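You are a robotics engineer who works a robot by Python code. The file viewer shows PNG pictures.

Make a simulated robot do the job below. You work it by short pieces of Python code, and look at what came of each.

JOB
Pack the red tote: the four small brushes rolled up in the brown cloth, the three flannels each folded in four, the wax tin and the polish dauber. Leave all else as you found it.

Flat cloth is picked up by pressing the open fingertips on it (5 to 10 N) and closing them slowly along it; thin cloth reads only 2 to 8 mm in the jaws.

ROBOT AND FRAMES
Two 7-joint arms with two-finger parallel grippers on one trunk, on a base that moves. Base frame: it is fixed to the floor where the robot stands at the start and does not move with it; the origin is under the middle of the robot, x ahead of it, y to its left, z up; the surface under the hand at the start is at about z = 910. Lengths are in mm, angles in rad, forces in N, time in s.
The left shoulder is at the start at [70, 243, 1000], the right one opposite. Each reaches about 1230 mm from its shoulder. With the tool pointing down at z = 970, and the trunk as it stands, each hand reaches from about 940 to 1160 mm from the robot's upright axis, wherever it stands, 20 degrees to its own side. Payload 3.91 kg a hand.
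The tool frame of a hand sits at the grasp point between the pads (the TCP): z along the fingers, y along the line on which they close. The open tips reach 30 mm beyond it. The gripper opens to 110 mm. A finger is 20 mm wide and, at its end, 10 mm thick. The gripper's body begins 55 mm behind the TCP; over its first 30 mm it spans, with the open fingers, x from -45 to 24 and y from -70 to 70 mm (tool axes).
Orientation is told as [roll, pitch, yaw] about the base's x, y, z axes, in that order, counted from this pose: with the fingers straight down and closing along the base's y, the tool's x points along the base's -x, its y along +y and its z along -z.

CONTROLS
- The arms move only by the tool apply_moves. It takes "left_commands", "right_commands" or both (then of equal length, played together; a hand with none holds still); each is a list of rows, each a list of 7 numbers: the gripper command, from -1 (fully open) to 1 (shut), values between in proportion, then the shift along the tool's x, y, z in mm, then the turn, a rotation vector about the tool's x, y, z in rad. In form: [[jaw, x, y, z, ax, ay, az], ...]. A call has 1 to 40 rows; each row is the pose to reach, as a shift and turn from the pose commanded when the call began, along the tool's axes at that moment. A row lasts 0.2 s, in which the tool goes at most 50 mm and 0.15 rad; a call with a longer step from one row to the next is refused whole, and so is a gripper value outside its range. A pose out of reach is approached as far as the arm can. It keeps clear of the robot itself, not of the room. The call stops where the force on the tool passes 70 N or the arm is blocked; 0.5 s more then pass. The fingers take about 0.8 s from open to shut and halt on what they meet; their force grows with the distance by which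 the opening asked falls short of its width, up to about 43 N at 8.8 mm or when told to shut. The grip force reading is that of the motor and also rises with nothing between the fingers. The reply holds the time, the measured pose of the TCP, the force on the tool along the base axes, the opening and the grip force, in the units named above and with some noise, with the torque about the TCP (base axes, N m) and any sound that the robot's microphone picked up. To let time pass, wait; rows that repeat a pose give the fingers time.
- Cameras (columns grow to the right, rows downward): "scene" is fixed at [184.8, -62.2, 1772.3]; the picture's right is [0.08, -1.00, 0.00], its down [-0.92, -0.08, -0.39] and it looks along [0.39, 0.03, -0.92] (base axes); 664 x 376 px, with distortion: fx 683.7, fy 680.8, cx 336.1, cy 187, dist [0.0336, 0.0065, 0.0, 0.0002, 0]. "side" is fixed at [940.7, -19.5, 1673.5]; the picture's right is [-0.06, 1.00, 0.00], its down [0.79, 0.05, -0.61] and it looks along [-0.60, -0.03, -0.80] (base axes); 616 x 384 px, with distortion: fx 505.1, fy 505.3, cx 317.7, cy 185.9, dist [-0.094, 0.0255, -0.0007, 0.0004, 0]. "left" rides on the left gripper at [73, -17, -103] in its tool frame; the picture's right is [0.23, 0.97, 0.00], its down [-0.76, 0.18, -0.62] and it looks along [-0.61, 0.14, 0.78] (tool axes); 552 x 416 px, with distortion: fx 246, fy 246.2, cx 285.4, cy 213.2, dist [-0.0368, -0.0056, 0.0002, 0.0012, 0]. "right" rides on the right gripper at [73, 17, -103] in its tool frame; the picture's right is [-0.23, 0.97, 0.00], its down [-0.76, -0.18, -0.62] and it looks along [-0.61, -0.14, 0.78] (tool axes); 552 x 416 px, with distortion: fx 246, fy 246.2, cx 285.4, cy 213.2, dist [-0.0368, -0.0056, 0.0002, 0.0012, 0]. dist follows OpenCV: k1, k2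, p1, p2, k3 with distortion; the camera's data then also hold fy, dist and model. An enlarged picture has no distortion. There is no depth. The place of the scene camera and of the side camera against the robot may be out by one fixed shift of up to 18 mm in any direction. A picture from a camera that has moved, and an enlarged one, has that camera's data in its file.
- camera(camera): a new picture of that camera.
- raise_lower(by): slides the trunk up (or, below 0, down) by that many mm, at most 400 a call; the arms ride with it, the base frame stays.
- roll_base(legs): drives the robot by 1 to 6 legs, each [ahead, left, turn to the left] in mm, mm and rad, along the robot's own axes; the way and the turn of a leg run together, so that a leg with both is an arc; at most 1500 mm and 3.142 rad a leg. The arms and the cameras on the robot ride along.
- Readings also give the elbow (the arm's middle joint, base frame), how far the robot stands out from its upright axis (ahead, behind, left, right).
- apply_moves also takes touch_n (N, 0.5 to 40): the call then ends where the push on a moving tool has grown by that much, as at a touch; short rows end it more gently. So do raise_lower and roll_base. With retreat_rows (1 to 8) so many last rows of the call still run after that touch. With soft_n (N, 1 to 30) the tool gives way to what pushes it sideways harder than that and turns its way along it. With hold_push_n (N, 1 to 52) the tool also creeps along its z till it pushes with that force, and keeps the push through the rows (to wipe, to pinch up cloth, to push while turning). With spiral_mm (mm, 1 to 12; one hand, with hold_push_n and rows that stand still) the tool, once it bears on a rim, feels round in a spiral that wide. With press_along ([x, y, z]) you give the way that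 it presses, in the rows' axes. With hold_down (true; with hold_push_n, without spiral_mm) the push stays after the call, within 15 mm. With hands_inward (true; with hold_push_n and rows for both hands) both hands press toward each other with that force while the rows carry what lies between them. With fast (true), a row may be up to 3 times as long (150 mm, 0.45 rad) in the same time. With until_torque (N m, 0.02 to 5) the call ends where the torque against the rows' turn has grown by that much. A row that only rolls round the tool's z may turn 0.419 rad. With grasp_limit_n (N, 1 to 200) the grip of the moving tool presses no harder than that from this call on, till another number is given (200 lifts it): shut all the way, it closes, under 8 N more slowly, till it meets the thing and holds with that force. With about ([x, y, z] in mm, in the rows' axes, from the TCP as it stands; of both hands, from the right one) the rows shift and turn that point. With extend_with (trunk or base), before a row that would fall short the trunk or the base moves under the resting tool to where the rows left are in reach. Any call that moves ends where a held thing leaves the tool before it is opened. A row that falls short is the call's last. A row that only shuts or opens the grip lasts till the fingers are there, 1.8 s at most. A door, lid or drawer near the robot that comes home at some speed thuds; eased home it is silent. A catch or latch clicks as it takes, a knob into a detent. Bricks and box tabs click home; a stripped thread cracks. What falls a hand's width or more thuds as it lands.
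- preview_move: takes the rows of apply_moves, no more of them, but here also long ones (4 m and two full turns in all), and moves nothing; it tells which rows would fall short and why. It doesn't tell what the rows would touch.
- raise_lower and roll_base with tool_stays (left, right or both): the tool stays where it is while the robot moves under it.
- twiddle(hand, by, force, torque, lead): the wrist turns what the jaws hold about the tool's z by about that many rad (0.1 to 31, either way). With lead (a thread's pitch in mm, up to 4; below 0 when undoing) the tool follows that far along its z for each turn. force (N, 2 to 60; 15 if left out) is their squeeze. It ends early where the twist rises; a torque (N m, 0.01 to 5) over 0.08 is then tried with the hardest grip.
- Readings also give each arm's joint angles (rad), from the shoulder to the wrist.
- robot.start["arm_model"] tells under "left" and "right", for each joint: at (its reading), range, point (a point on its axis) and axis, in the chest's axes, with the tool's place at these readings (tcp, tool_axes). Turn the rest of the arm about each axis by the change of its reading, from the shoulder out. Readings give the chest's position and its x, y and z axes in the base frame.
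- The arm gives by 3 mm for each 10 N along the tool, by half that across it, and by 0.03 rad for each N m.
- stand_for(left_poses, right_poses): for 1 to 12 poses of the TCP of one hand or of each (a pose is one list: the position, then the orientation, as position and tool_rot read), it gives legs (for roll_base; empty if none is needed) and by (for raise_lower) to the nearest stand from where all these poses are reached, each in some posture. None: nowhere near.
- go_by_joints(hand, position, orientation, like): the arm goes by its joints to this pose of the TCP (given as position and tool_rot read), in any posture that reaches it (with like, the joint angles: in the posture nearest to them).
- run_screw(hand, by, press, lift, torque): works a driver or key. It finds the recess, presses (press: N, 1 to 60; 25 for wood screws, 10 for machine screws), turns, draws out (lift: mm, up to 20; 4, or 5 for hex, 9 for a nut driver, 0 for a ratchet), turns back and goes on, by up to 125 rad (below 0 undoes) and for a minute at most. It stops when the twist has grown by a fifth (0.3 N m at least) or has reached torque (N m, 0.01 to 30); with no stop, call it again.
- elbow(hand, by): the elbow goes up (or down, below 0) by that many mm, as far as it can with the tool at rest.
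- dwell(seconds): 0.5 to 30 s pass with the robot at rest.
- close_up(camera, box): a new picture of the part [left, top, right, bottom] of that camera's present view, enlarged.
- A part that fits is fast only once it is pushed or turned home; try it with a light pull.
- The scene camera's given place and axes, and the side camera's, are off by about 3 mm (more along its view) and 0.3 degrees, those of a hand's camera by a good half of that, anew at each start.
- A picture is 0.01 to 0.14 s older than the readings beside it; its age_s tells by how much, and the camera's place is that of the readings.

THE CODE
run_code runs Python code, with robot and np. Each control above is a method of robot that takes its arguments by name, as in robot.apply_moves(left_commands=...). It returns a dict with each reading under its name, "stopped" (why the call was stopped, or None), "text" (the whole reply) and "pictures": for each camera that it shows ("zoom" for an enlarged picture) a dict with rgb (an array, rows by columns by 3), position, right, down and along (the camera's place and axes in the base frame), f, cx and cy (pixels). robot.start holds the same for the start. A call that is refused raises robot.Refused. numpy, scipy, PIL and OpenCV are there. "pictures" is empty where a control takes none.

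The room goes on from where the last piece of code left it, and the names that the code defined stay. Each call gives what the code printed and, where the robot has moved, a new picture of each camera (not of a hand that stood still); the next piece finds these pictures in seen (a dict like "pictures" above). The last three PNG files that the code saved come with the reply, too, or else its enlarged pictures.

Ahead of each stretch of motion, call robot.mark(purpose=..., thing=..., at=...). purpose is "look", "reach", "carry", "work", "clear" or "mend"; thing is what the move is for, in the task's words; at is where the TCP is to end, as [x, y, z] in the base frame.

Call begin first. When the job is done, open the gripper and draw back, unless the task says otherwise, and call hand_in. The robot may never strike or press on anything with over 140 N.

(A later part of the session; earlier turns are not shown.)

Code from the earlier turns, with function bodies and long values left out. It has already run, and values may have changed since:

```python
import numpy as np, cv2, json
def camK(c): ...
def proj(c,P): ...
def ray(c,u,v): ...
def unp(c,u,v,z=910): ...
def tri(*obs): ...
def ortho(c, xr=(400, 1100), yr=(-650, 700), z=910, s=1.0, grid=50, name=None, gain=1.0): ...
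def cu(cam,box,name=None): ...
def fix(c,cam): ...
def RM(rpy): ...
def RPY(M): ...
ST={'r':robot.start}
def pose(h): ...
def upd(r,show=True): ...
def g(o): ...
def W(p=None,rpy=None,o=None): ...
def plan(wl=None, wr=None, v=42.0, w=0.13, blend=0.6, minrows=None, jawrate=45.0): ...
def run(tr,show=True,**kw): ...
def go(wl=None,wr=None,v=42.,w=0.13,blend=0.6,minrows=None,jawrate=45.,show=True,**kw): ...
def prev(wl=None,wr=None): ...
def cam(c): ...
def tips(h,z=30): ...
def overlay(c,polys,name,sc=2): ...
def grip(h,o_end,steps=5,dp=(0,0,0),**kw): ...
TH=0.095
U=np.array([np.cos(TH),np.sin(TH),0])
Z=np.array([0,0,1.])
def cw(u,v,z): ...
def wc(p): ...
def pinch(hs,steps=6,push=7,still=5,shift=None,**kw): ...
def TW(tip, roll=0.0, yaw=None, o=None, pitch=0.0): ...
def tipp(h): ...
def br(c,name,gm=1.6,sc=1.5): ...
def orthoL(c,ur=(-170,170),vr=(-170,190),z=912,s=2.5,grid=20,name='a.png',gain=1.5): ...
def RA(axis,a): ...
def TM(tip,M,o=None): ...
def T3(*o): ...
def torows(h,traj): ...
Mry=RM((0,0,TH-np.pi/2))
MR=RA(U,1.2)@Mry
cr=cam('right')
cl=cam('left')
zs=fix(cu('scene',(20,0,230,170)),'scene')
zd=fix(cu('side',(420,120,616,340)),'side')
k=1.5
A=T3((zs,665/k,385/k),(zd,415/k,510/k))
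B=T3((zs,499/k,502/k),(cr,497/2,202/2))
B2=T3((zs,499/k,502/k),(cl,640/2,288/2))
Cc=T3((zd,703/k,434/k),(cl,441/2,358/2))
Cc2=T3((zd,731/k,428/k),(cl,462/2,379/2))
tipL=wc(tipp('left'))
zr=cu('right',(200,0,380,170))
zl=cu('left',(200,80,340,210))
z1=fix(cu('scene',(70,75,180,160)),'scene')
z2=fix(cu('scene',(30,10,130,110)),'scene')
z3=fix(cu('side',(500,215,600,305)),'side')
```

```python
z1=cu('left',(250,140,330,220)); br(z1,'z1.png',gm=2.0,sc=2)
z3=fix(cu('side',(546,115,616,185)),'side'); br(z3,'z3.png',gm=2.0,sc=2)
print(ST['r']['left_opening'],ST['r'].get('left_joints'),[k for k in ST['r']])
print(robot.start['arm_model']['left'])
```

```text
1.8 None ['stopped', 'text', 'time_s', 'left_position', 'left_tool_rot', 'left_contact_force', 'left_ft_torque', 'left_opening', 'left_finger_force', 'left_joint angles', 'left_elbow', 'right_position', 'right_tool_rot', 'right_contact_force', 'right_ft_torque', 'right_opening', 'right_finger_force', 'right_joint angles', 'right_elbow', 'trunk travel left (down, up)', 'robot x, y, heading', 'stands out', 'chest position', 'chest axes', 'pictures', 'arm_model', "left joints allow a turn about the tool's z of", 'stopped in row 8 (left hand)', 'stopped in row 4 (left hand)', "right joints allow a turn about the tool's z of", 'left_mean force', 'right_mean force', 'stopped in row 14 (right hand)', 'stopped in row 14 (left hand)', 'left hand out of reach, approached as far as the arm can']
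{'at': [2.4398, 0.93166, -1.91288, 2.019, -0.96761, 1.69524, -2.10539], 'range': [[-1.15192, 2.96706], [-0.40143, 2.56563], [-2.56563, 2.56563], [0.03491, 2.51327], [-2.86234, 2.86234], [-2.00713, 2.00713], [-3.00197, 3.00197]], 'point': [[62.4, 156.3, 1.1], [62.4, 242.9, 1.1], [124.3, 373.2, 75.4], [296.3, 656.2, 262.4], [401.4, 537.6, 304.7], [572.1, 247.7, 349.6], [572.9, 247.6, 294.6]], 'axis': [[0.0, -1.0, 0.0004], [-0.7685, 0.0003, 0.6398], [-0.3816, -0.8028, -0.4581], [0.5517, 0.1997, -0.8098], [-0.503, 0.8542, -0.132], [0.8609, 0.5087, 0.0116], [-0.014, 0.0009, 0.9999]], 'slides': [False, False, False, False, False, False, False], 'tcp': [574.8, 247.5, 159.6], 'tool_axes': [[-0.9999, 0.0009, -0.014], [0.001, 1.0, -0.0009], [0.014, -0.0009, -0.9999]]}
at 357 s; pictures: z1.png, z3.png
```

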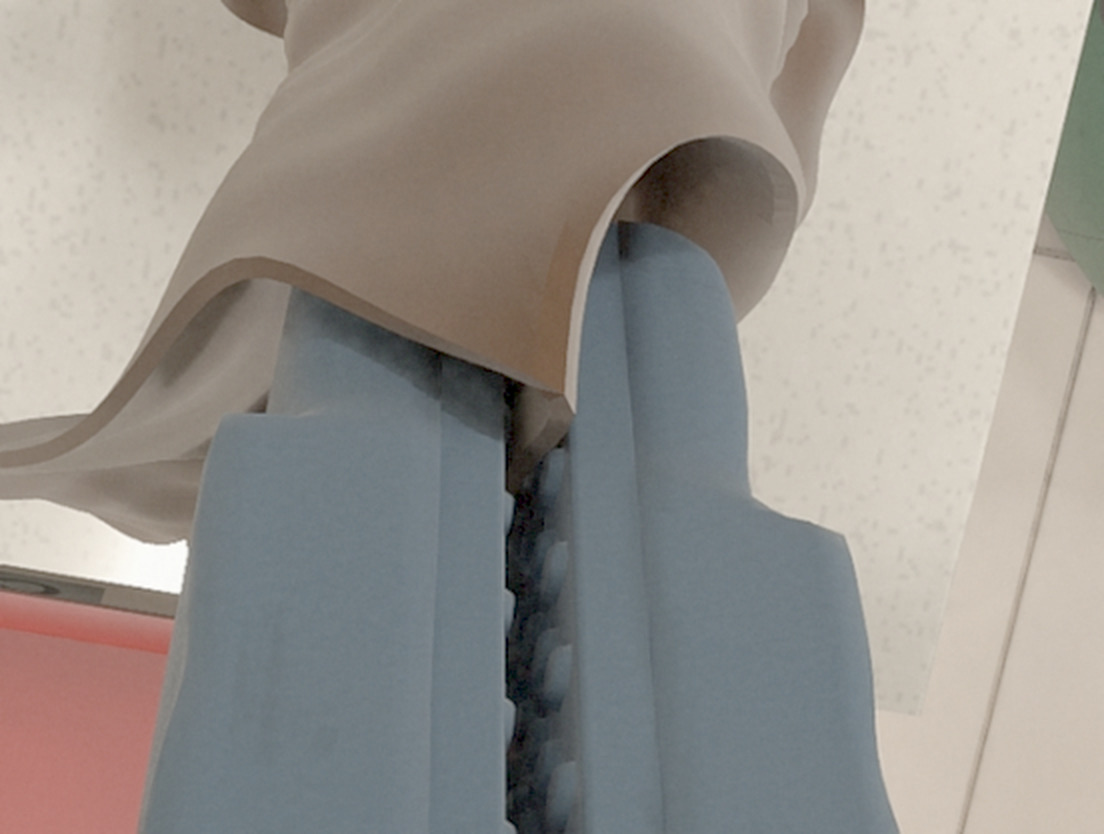

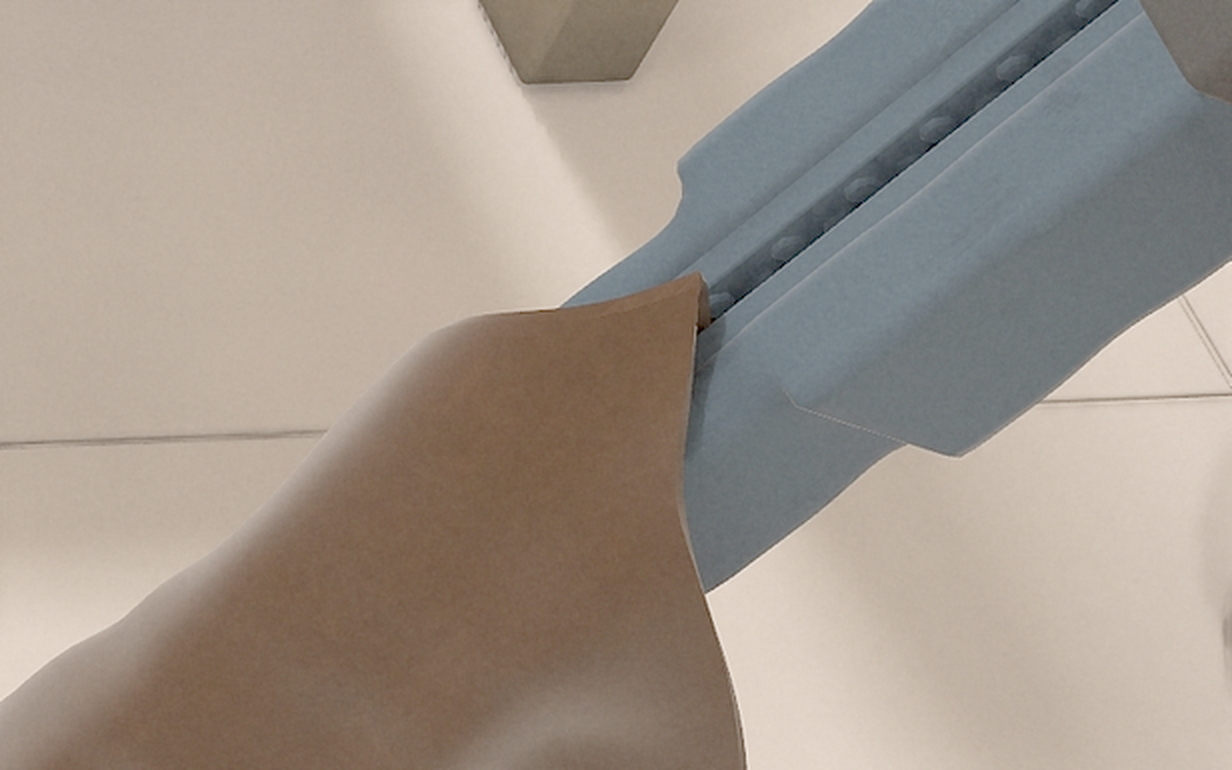

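```python
robot.mark(purpose='mend',thing='brown cloth',at=[float(x) for x in cw(-70,70,1305)])
go([TW(cw(-70,70,1275),o=0)],None,v=20,w=0.11)
cs=cam('scene'); cd=cam('side'); cr=cam('right'); cl=cam('left')
zs=fix(cu('scene',(20,0,260,190)),'scene'); zd=fix(cu('side',(400,100,616,340)),'side')
br(zs,'zs.png',gm=1.8,sc=1.5); br(zd,'zd.png',gm=1.8,sc=1.5); br(cr,'zr.png',gm=1.8,sc=1.5)
```

```text
t=362.1 stop=None
 left: [564.5, 232.6, 1304.2] rot [0.005, -0.003, 0.098] F [-0.7, 0.0, 0.0] open 1.8 grip 43.0
 right: [596.3, 5.2, 1100.9] rot [-0.002, 1.201, -1.477] F [1.5, -0.3, 2.9] open 43.0 grip 0.0
at 363 s; pictures: scene, left, side, zs.png, zd.png, zr.png
```

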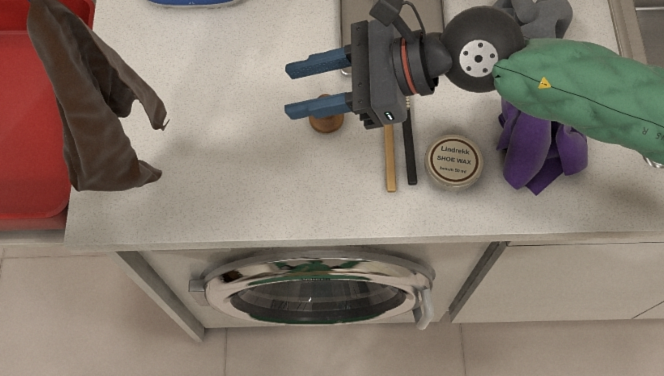

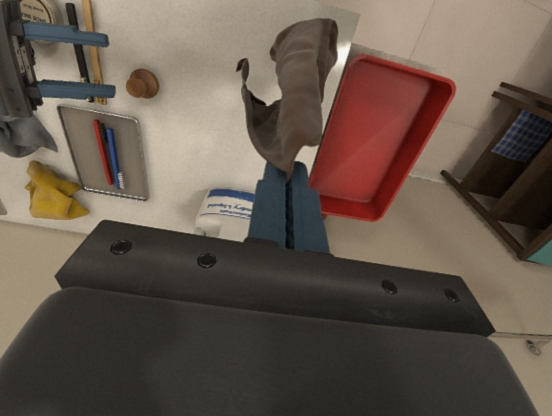

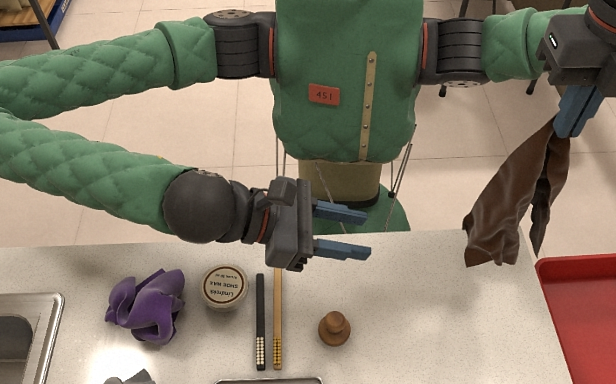

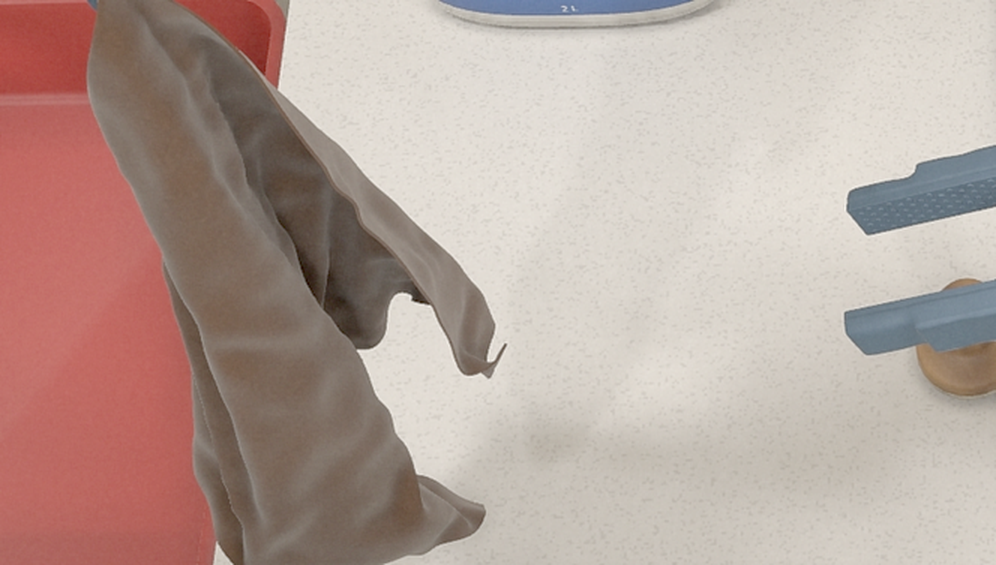

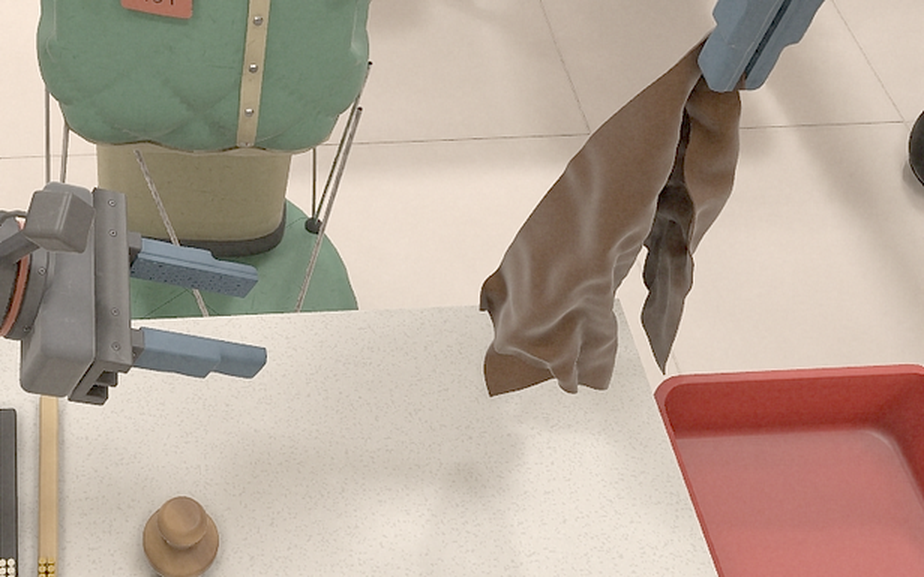

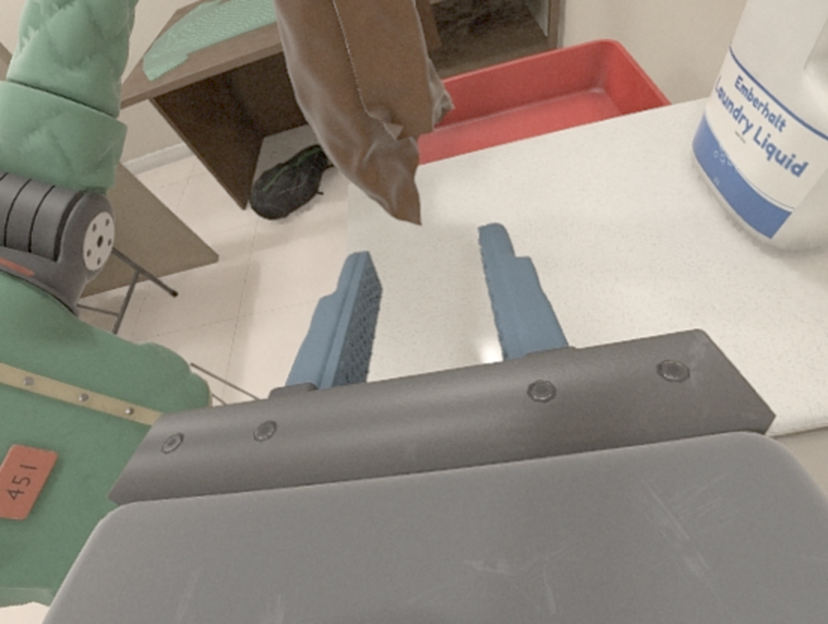

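```python
z1=fix(cu('scene',(130,85,190,140)),'scene'); br(z1,'z1.png',gm=2.0,sc=1.5)
z2=cu('right',(225,30,315,120)); br(z2,'z2.png',gm=2.0,sc=1.5)
z3=cu('left',(215,45,305,135)); br(z3,'z3.png',gm=2.0,sc=1.5)
```

```text
at 367 s; pictures: z1.png, z2.png, z3.png
```

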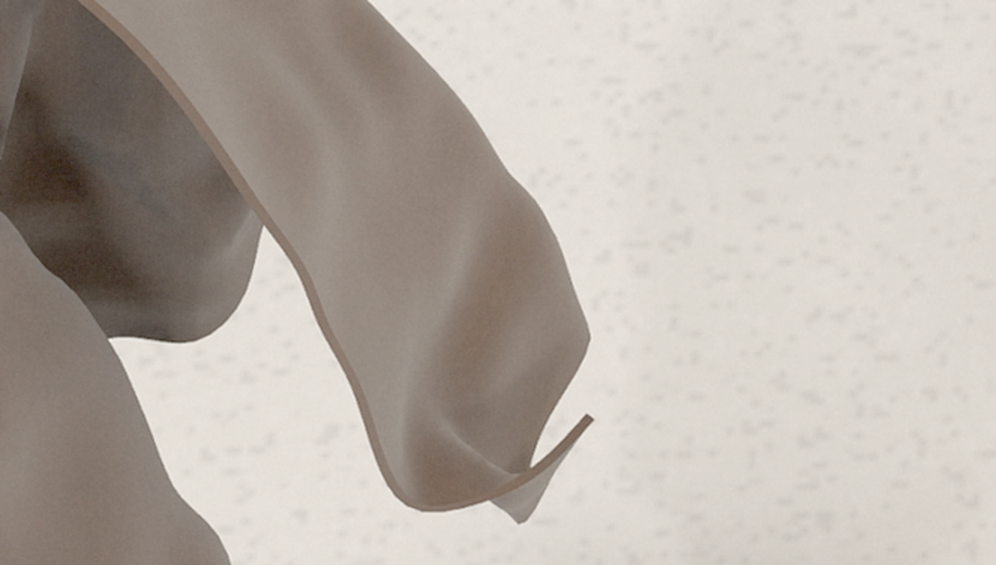

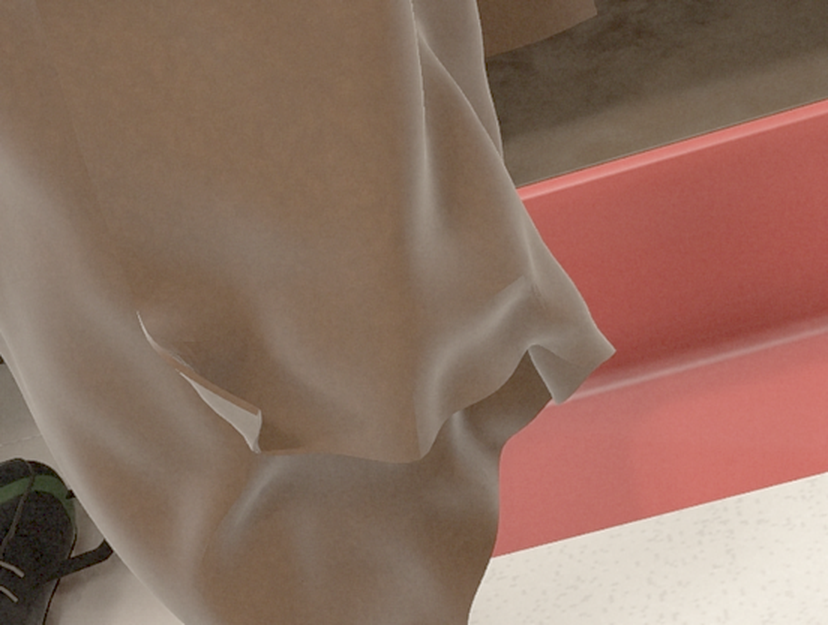

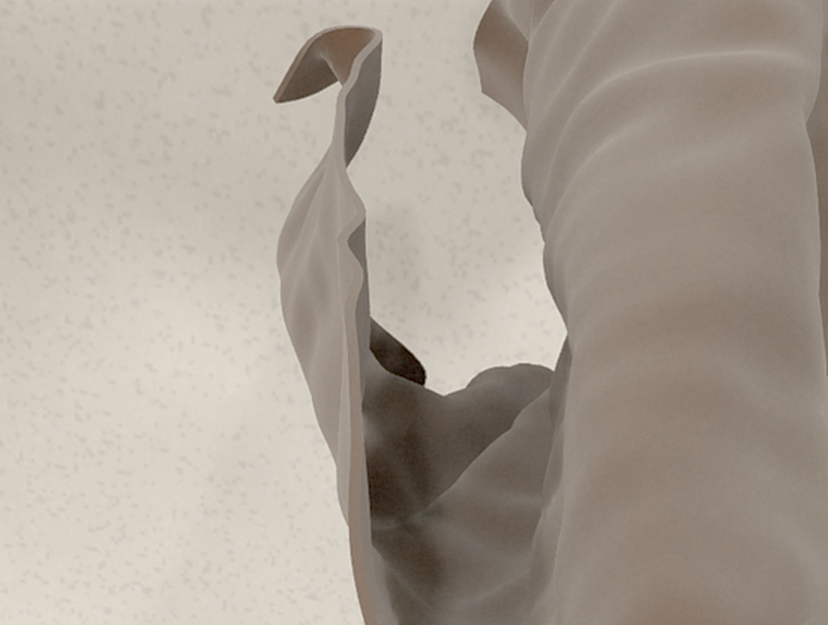

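```python
k=1.5
print('tip',T3((z1,591/k,417/k),(z2,261/k,411/k),(z3,277/k,100/k)))
print('curl',T3((z1,415/k,508/k),(z2,138/k,312/k),(z3,380/k,32/k)))
print('botfold',T3((z1,522/k,523/k),(z2,257/k,451/k)))
print('hem2',T3((z1,590/k,340/k),(z2,420/k,460/k),(z3,278/k,255/k)))
print('A',T3((zs,485/k,505/k),(zd,490/k,395/k),(cr,420/k,224/k)))
print(wc(tipp('right')))
```

```text
tip (array([ -93.4,    8. , 1065.7]), array([2.9, 1.6, 2.2]))
curl (array([-109.2,   24.7, 1075.5]), array([2.6, 1.7, 2.3]))
botfold (array([ -98.9,   16.3, 1054.4]), array([0.8, 0.8]))
hem2 (array([ -70.9,   11.3, 1049.8]), array([1.2, 3.4, 4. ]))
A (array([-88.4,  44.6, 937.5]), array([0.7, 1.5, 0.9]))
[ -60.1 -130.8 1090.1]
at 367 s; pictures: none, as the robot has not moved
```

```python
robot.mark(purpose='mend',thing='brown cloth',at=[float(x) for x in cw(-100,-5,1075)])
go(None,[TM(cw(-100,-12,1066),MR,27)],v=30)
z1=fix(cu('scene',(130,85,210,150)),'scene'); br(z1,'z1.png',gm=2.0,sc=1.5)
z2=cu('right',(220,70,370,200)); br(z2,'z2.png',gm=2.0,sc=1.5)
z3=cu('left',(190,30,305,135)); br(z3,'z3.png',gm=2.0,sc=1.5)
```

```text
t=368.8 stop=None
 left: [564.3, 233.1, 1304.0] rot [0.005, -0.003, 0.098] F [-0.4, -0.4, -0.2] open 1.8 grip 43.1
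 right: [545.5, 120.2, 1076.8] rot [0.009, 1.199, -1.471] F [1.4, -0.1, 2.9] open 27.2 grip 0.1
at 369 s; pictures: scene, right, side, z1.png, z2.png, z3.png
```

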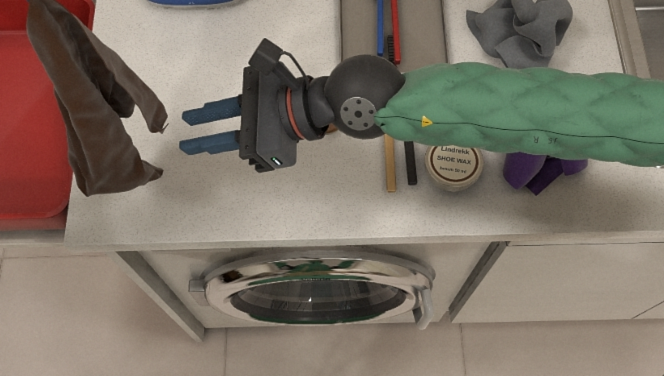

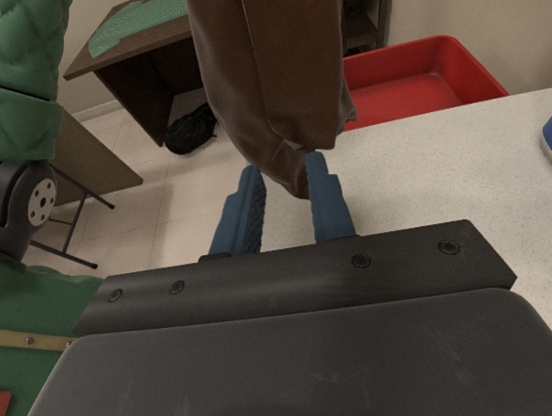

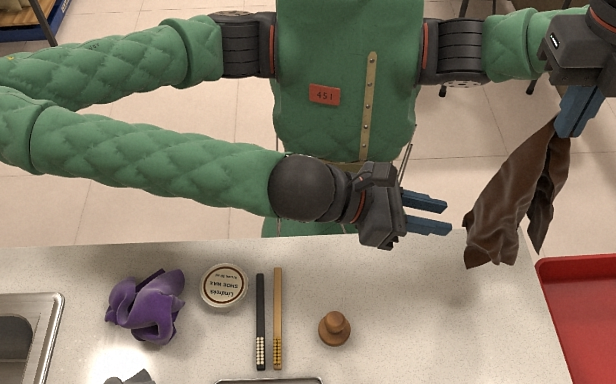

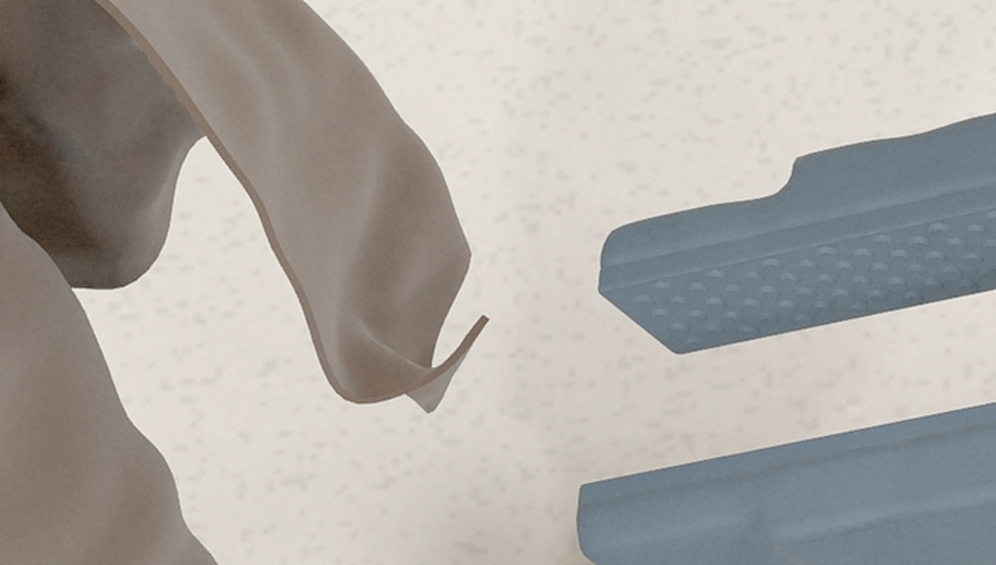

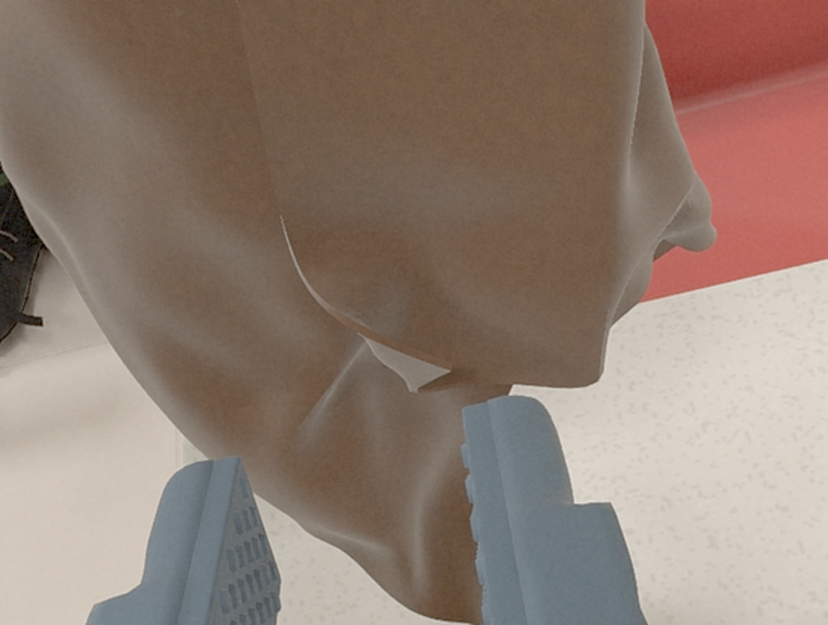

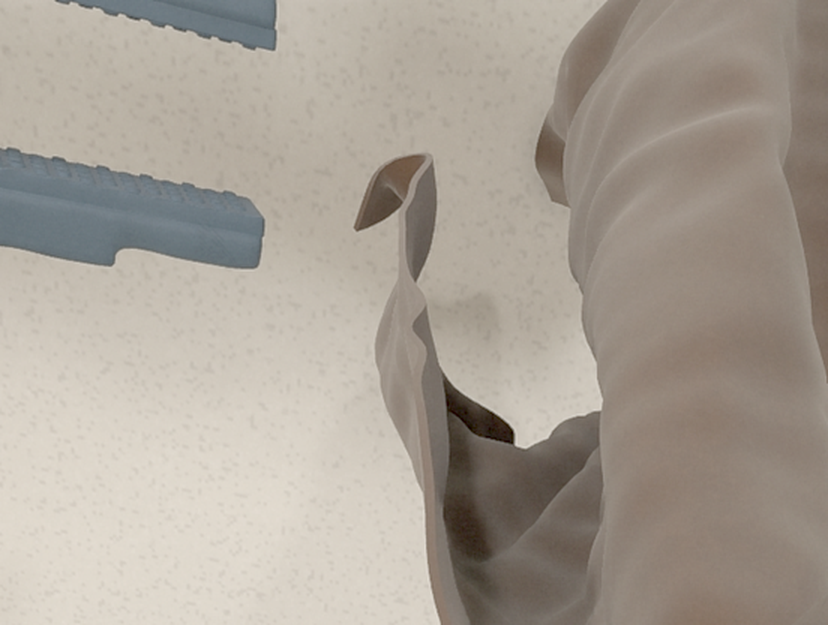

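```python
print('tip',T3((z1,487/k,318/k),(z2,452/k,370/k),(z3,357/k,229/k)))
print('tip RL',T3((z2,452/k,370/k),(z3,357/k,229/k)))
print('bot',T3((z1,430/k,412/k),(z2,412/k,391/k)))
print('far finger top inner',T3((z1,600/k,270/k),(z2,463/k,408/k),(z3,264/k,220/k)))
print('near finger top inner',T3((z1,581/k,487/k),(z2,238/k,458/k),(z3,275/k,48/k)))
print(wc(tipp('right')))
```

```text
tip (array([ -85.6,    8.1, 1064.9]), array([0.9, 1.8, 1. ]))
tip RL (array([ -86. ,    8.4, 1064. ]), array([1.3, 1.3]))
bot (array([ -93.5,   17.2, 1053.2]), array([0.8, 0.8]))
far finger top inner (array([ -84.7,   -9.3, 1075.8]), array([1.1, 1.9, 1.1]))
near finger top inner (array([-114.4,   -8.8, 1073.9]), array([0.6, 0.9, 1.4]))
[ -99.6  -11.6 1065.9]
at 369 s; pictures: none, as the robot has not moved
```

```python
robot.mark(purpose='mend',thing='brown cloth',at=[float(x) for x in cw(-93,0,1072)])
go(None,[TM(cw(-92,2,1063),MR,27),TM(cw(-93,27,1061),MR,27),TM(cw(-94,27,1061),MR,0)],v=14,minrows=[1,2,3])
z1=fix(cu('scene',(120,75,220,160)),'scene'); br(z1,'z1.png',gm=2.0,sc=1.2)
z2=cu('right',(220,90,370,220)); br(z2,'z2.png',gm=2.0,sc=1.2)
z3=cu('left',(190,30,305,135)); br(z3,'z3.png',gm=2.0,sc=1.2)
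```

```text
t=371.8 stop=None
 left: [564.4, 233.6, 1303.9] rot [0.005, -0.003, 0.098] F [-0.4, -0.3, 0.1] open 1.8 grip 43.1
 right: [547.3, 159.8, 1071.6] rot [-0.023, 1.206, -1.496] F [1.3, -0.4, 3.0] open 1.3 grip 37.6
at 373 s; pictures: scene, right, side, z1.png, z2.png, z3.png
```

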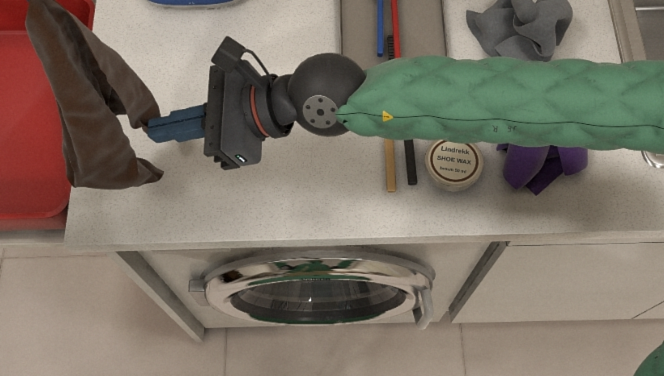

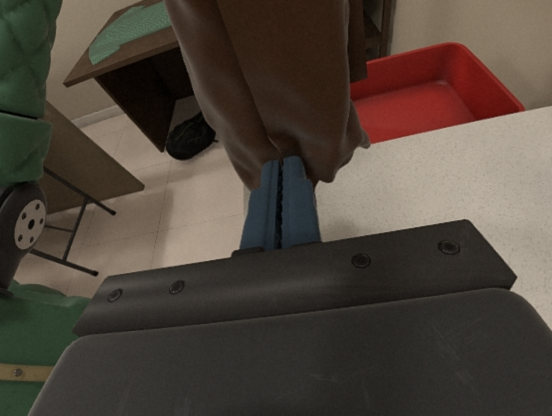

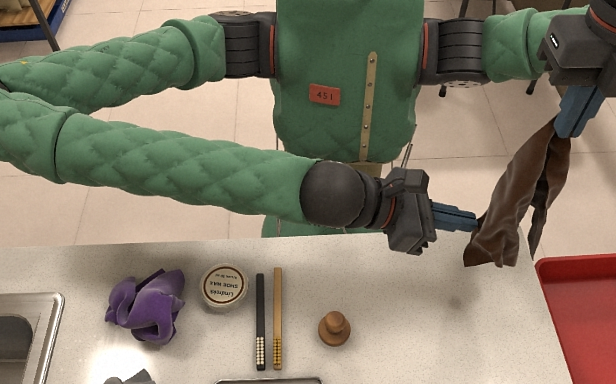

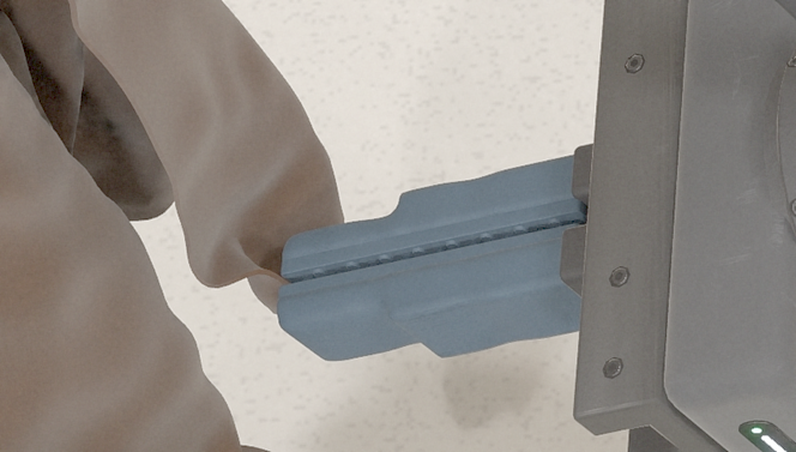

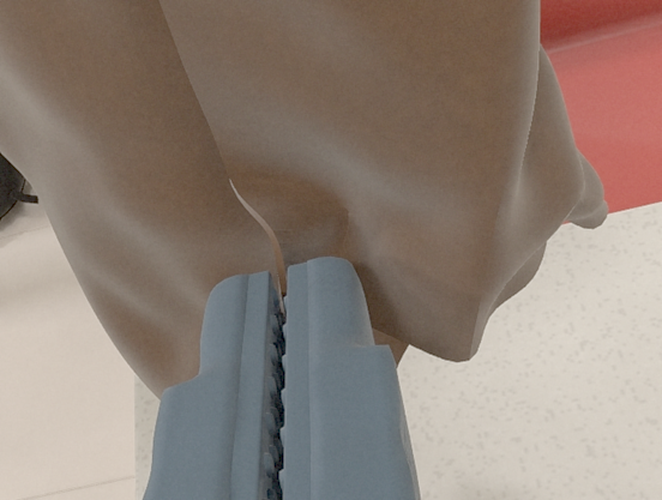

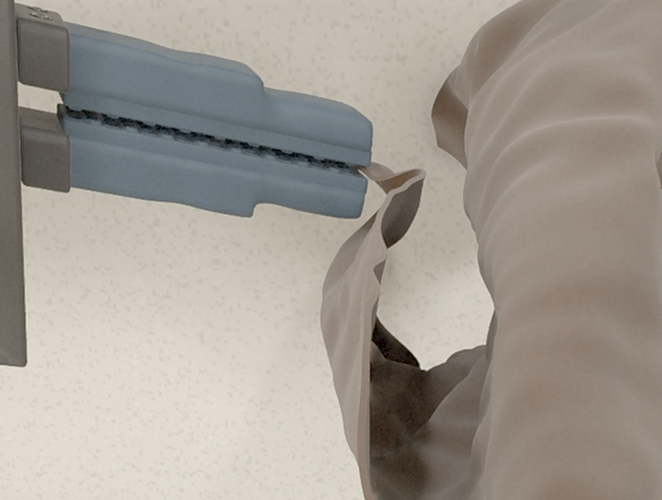

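```python
Rz=lambda a: RA(Z,a)
Lw=[TW(cw(-40,90,1272),yaw=TH-0.2),TW(cw(20,110,1262),yaw=TH-0.6),TW(cw(82,120,1250),yaw=TH-1.0)]
Rw=[TM(cw(-110,-20,1110),Rz(-0.15)@RA(U,1.1)@Mry),TM(cw(-135,-15,1180),Rz(-0.45)@RA(U,0.95)@Mry),TM(cw(-146,95,1250),Rz(-0.8)@RA(U,0.8)@Mry)]
tr=plan(Lw,Rw,v=22,w=0.1)
d=[np.linalg.norm((a[0]+30*a[1][:,2])-(b[0]+30*b[1][:,2])) for a,b in zip(tr['left'],tr['right'])];print(np.round(d))
r=robot.preview_move(**{h+'_commands':torows(h,t) for h,t in tr.items()});print(r['text'])
```

```text
[218. 213. 208. 206. 205. 203. 203. 207. 212. 211. 209. 209. 211. 216.
 222. 228. 229.]
left hand would fall short: row 14, 15, 16, 17 (row 14: joint 6, 7 at its end (1 is at the shoulder); short by 7.0 mm and 0.035 rad; another posture of the arm reaches the last pose; with extend_with the robot looks for a place from which the rows are in reach)
at 373 s; pictures: scene, side
```

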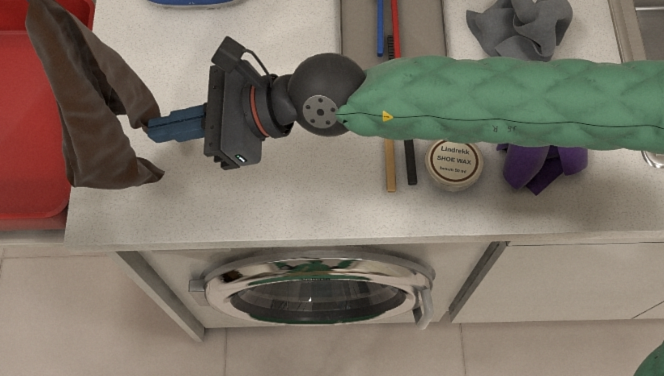

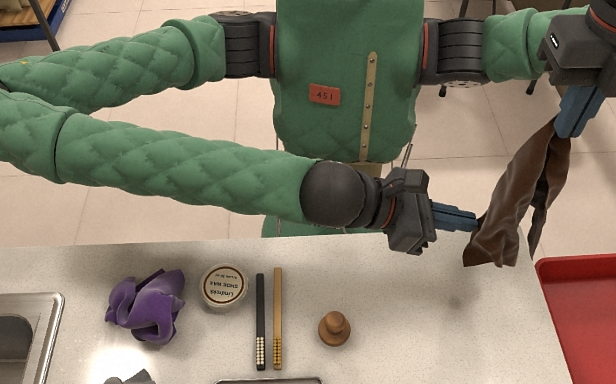

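```python
def pv(tr):
    n=len(next(iter(tr.values())))
    idx=list(range(n)) if n<=40 else [int(round(i)) for i in np.linspace(0,n-1,40)]
    r=robot.preview_move(**{h+'_commands':torows(h,[t[i] for i in idx]) for h,t in tr.items()});print(r['text']); return r
def tipd(tr): return np.round([np.linalg.norm((a[0]+30*a[1][:,2])-(b[0]+30*b[1][:,2])) for a,b in zip(tr['left'],tr['right'])])
print(ST['r']['left_joint angles'])
ML2=RA(U,-0.35)@RM((0,0,TH-0.5))
Lw=[TW(cw(-40,90,1272),yaw=TH-0.1),TM(cw(20,110,1262),RA(U,-0.2)@RM((0,0,TH-0.3))),TM(cw(82,120,1250),ML2)]
tr=plan(Lw,Rw,v=22,w=0.1); print(tipd(tr)); r=pv(tr)
```

```text
[2.489, 0.845, -1.721, 1.833, -0.838, 1.922, -1.972]
[217. 212. 208. 206. 204. 203. 205. 210. 211. 209. 208. 211. 215. 222.
 228. 229.]
every row is in reach
at 373 s; pictures: scene, side
```

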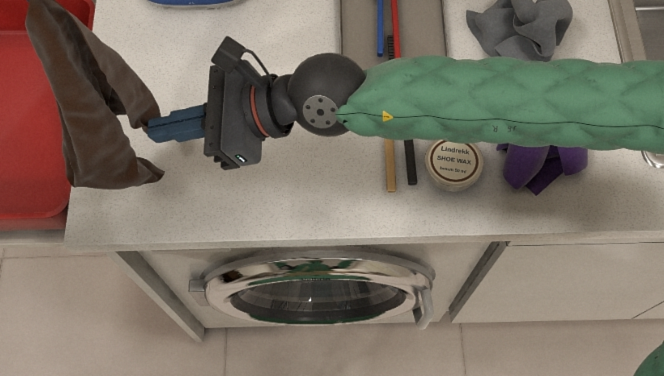

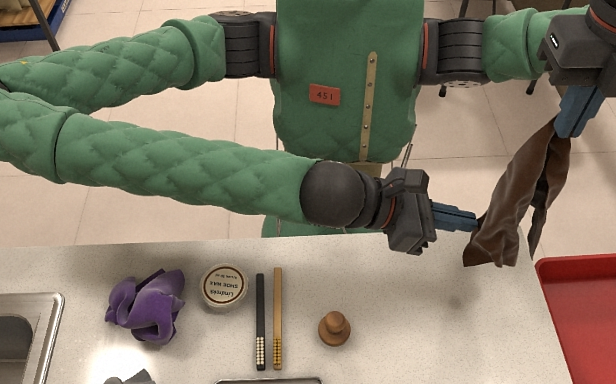

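```python
robot.mark(purpose='mend',thing='brown cloth',at=[float(x) for x in tr['right'][-1][0]])
run(tr)
cs=cam('scene'); cd=cam('side'); cr=cam('right'); cl=cam('left')
br(cl,'zl.png',gm=1.8,sc=1.5); br(cr,'zr.png',gm=1.8,sc=1.5)
```

```text
t=376.3 stop=None
 left: [710.3, 304.9, 1278.2] rot [-0.311, -0.164, -0.384] F [-0.3, -0.2, 0.4] open 1.8 grip 43.1
 right: [471.5, 232.9, 1271.0] rot [0.009, 0.803, -2.269] F [1.1, -1.0, 0.4] open 1.3 grip 37.6
at 377 s; pictures: scene, right, left, side, zl.png, zr.png
```

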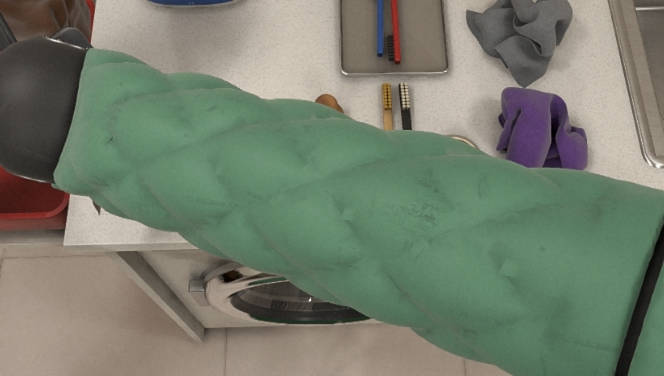

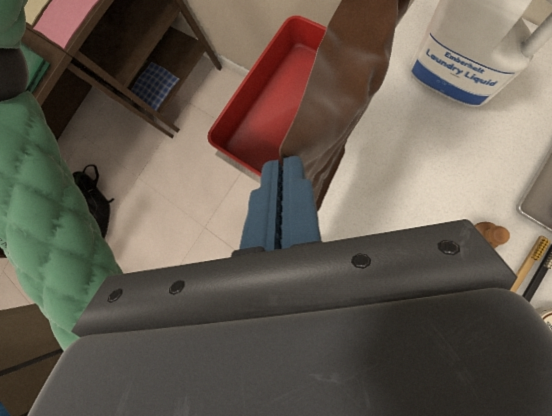

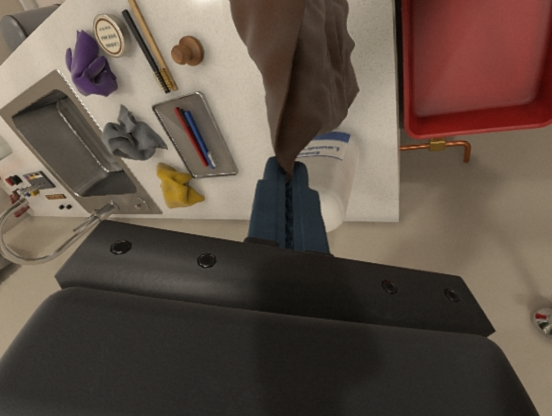

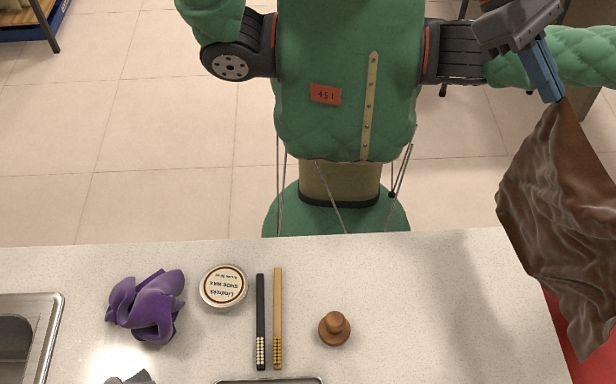

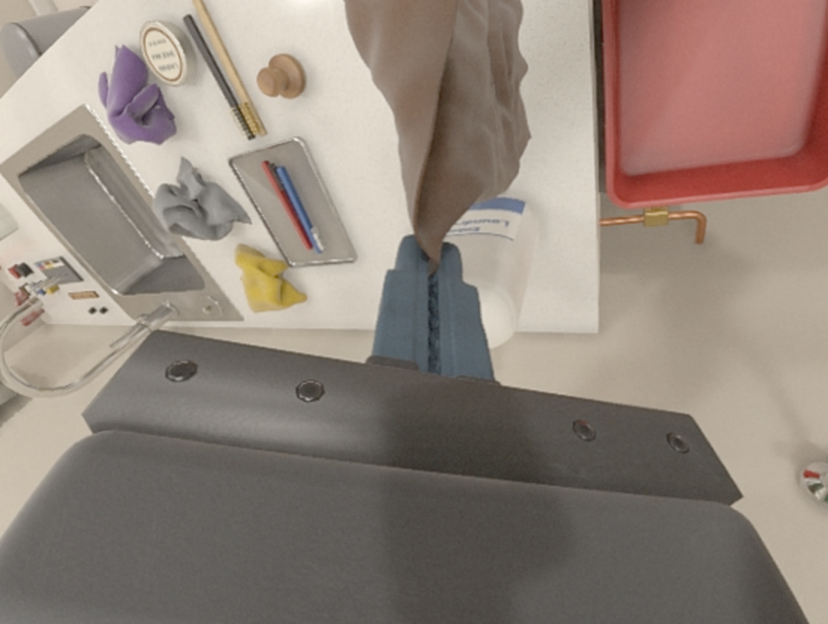

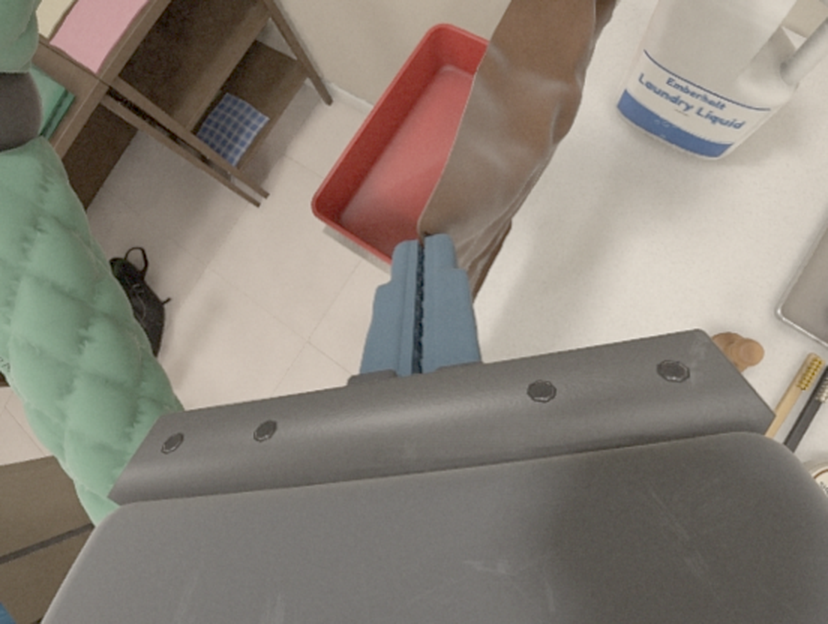

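```python
zd=fix(cu('side',(450,80,616,384)),'side'); br(zd,'zd.png',gm=1.8,sc=2)
for P in [cw(-146,95,1250),cw(-146,95,950),cw(82,120,950),cw(82,120,1250),cw(-100,95,950)]: print(proj(zd,P)*2)
```

```text
[998.86402819  60.0448586 ]
[833.88292732 380.76444881]
[973.5287134  714.33051919]
[1256.94912943  468.74656429]
[850.82193342 439.32612627]
at 380 s; pictures: zd.png
```

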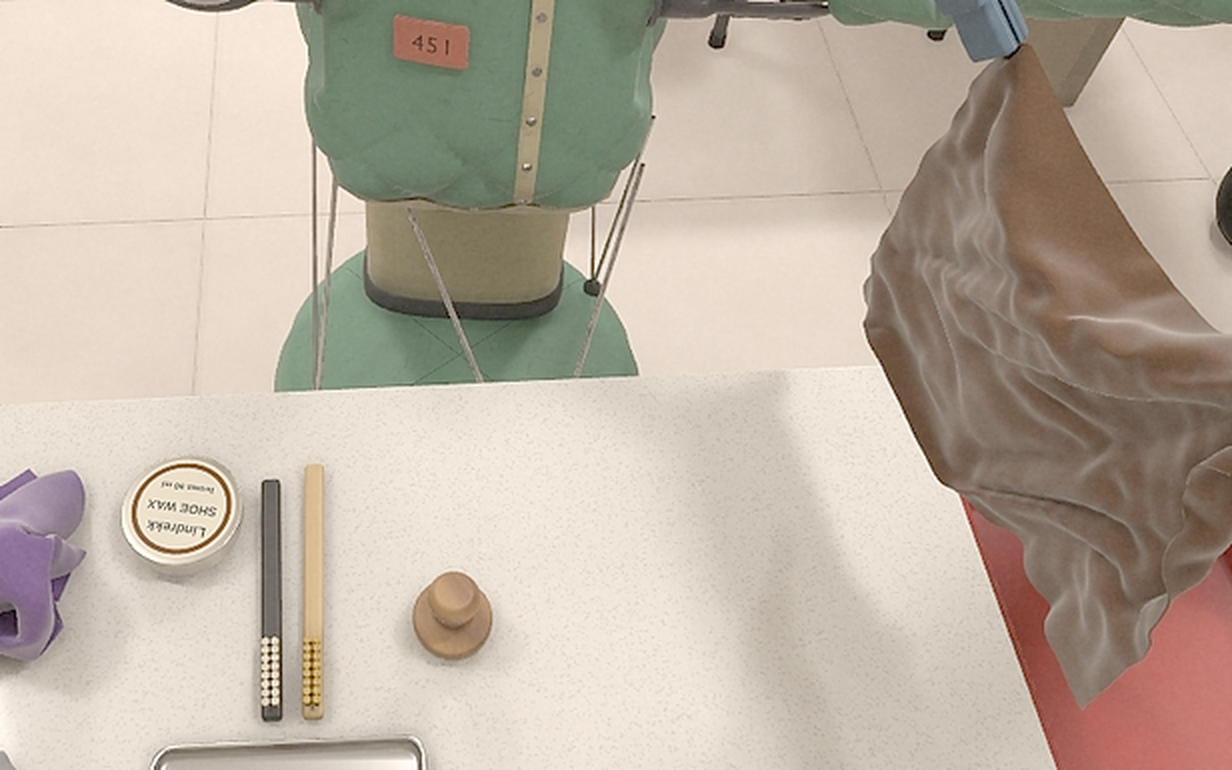

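```python
MR2=Rz(-0.8)@RA(U,0.8)@Mry
ML3=RM((0,0,TH-0.5))
Lw=[TM(cw(85,165,1215),ML2),TM(cw(87,110,1120),ML2),TM(cw(88,-40,965),RA(U,-0.15)@ML3),TM(cw(88,-138,922),ML3)]
Rw=[TM(cw(-149,160,1215),MR2),TM(cw(-151,110,1120),MR2),TM(cw(-152,-40,965),MR2),TM(cw(-152,-138,926),MR2)]
tr=plan(Lw,Rw,v=26,w=0.1); print(tipd(tr)); r=pv(tr)
if 'every row' in r['text']:
    robot.mark(purpose='mend',thing='brown cloth',at=[float(x) for x in tr['right'][-1][0]])
    run(tr)
    cs=cam('scene'); cd=cam('side'); cr=cam('right'); cl=cam('left')
    orthoL(cs,ur=(-200,170),vr=(-200,200),name='a.png');orthoL(cd,ur=(-200,170),vr=(-200,200),name='b.png')
```

```text
[230. 231. 232. 234. 235. 236. 237. 237. 238. 238. 239. 239. 239. 239.
 239. 240. 240. 240. 240. 240. 240. 240. 240.]
right hand would fall short: row 20, 21, 22, 23 (row 20: joint 4 at its end (1 is at the shoulder); short by 24.0 mm and 0.0 rad; the last pose is in reach with the trunk moved by -100.0 mm; with extend_with the robot looks for a place from which the rows are in reach)
at 380 s; pictures: scene, side
```

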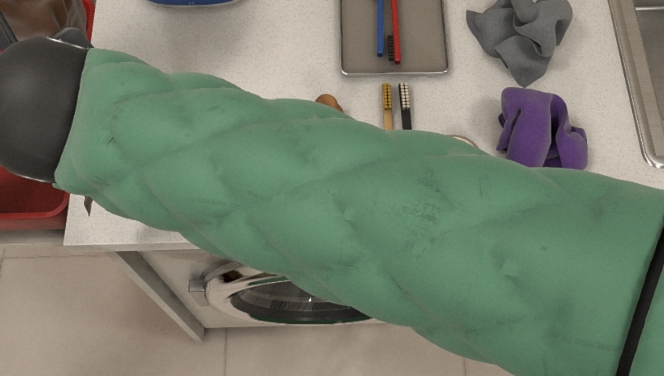

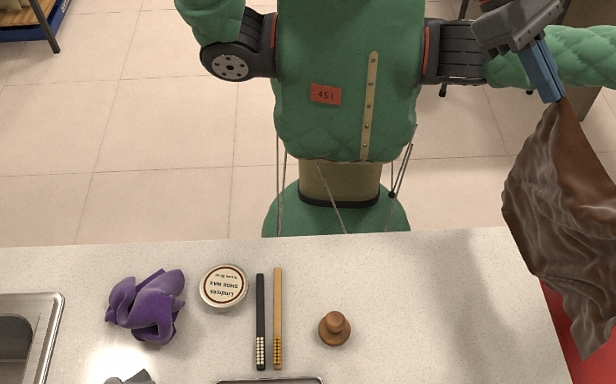

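```python
MR3=Rz(-0.4)@RA(U,0.3)@Mry
Rw=[TM(cw(-149,160,1215),MR2),TM(cw(-151,110,1120),Rz(-0.7)@RA(U,0.7)@Mry),TM(cw(-152,-40,965),Rz(-0.5)@RA(U,0.4)@Mry),TM(cw(-152,-138,922),MR3)]
tr=plan(Lw,Rw,v=26,w=0.1); print(tipd(tr)); r=pv(tr)
if 'every row' in r['text']:
    robot.mark(purpose='mend',thing='brown cloth',at=[float(x) for x in tr['right'][-1][0]])
    run(tr)
    cs=cam('scene'); cd=cam('side'); cr=cam('right'); cl=cam('left')
    orthoL(cs,ur=(-200,170),vr=(-200,200),name='a.png');orthoL(cd,ur=(-200,170),vr=(-200,200),name='b.png')
```

```text
[230. 231. 232. 234. 235. 236. 237. 237. 238. 238. 239. 239. 239. 239.
 239. 240. 240. 240. 240. 240. 240. 240. 240.]
every row is in reach
t=385.3 stop=None
 left: [742.4, 39.1, 952.7] rot [-0.004, -0.003, -0.401] F [-0.3, 0.2, 0.2] open 1.8 grip 43.2
 right: [499.5, 9.9, 950.7] rot [-0.002, 0.295, -1.876] F [-0.3, -1.0, 0.1] open 1.3 grip 37.6
at 385 s; pictures: scene, right, left, side, a.png, b.png
```

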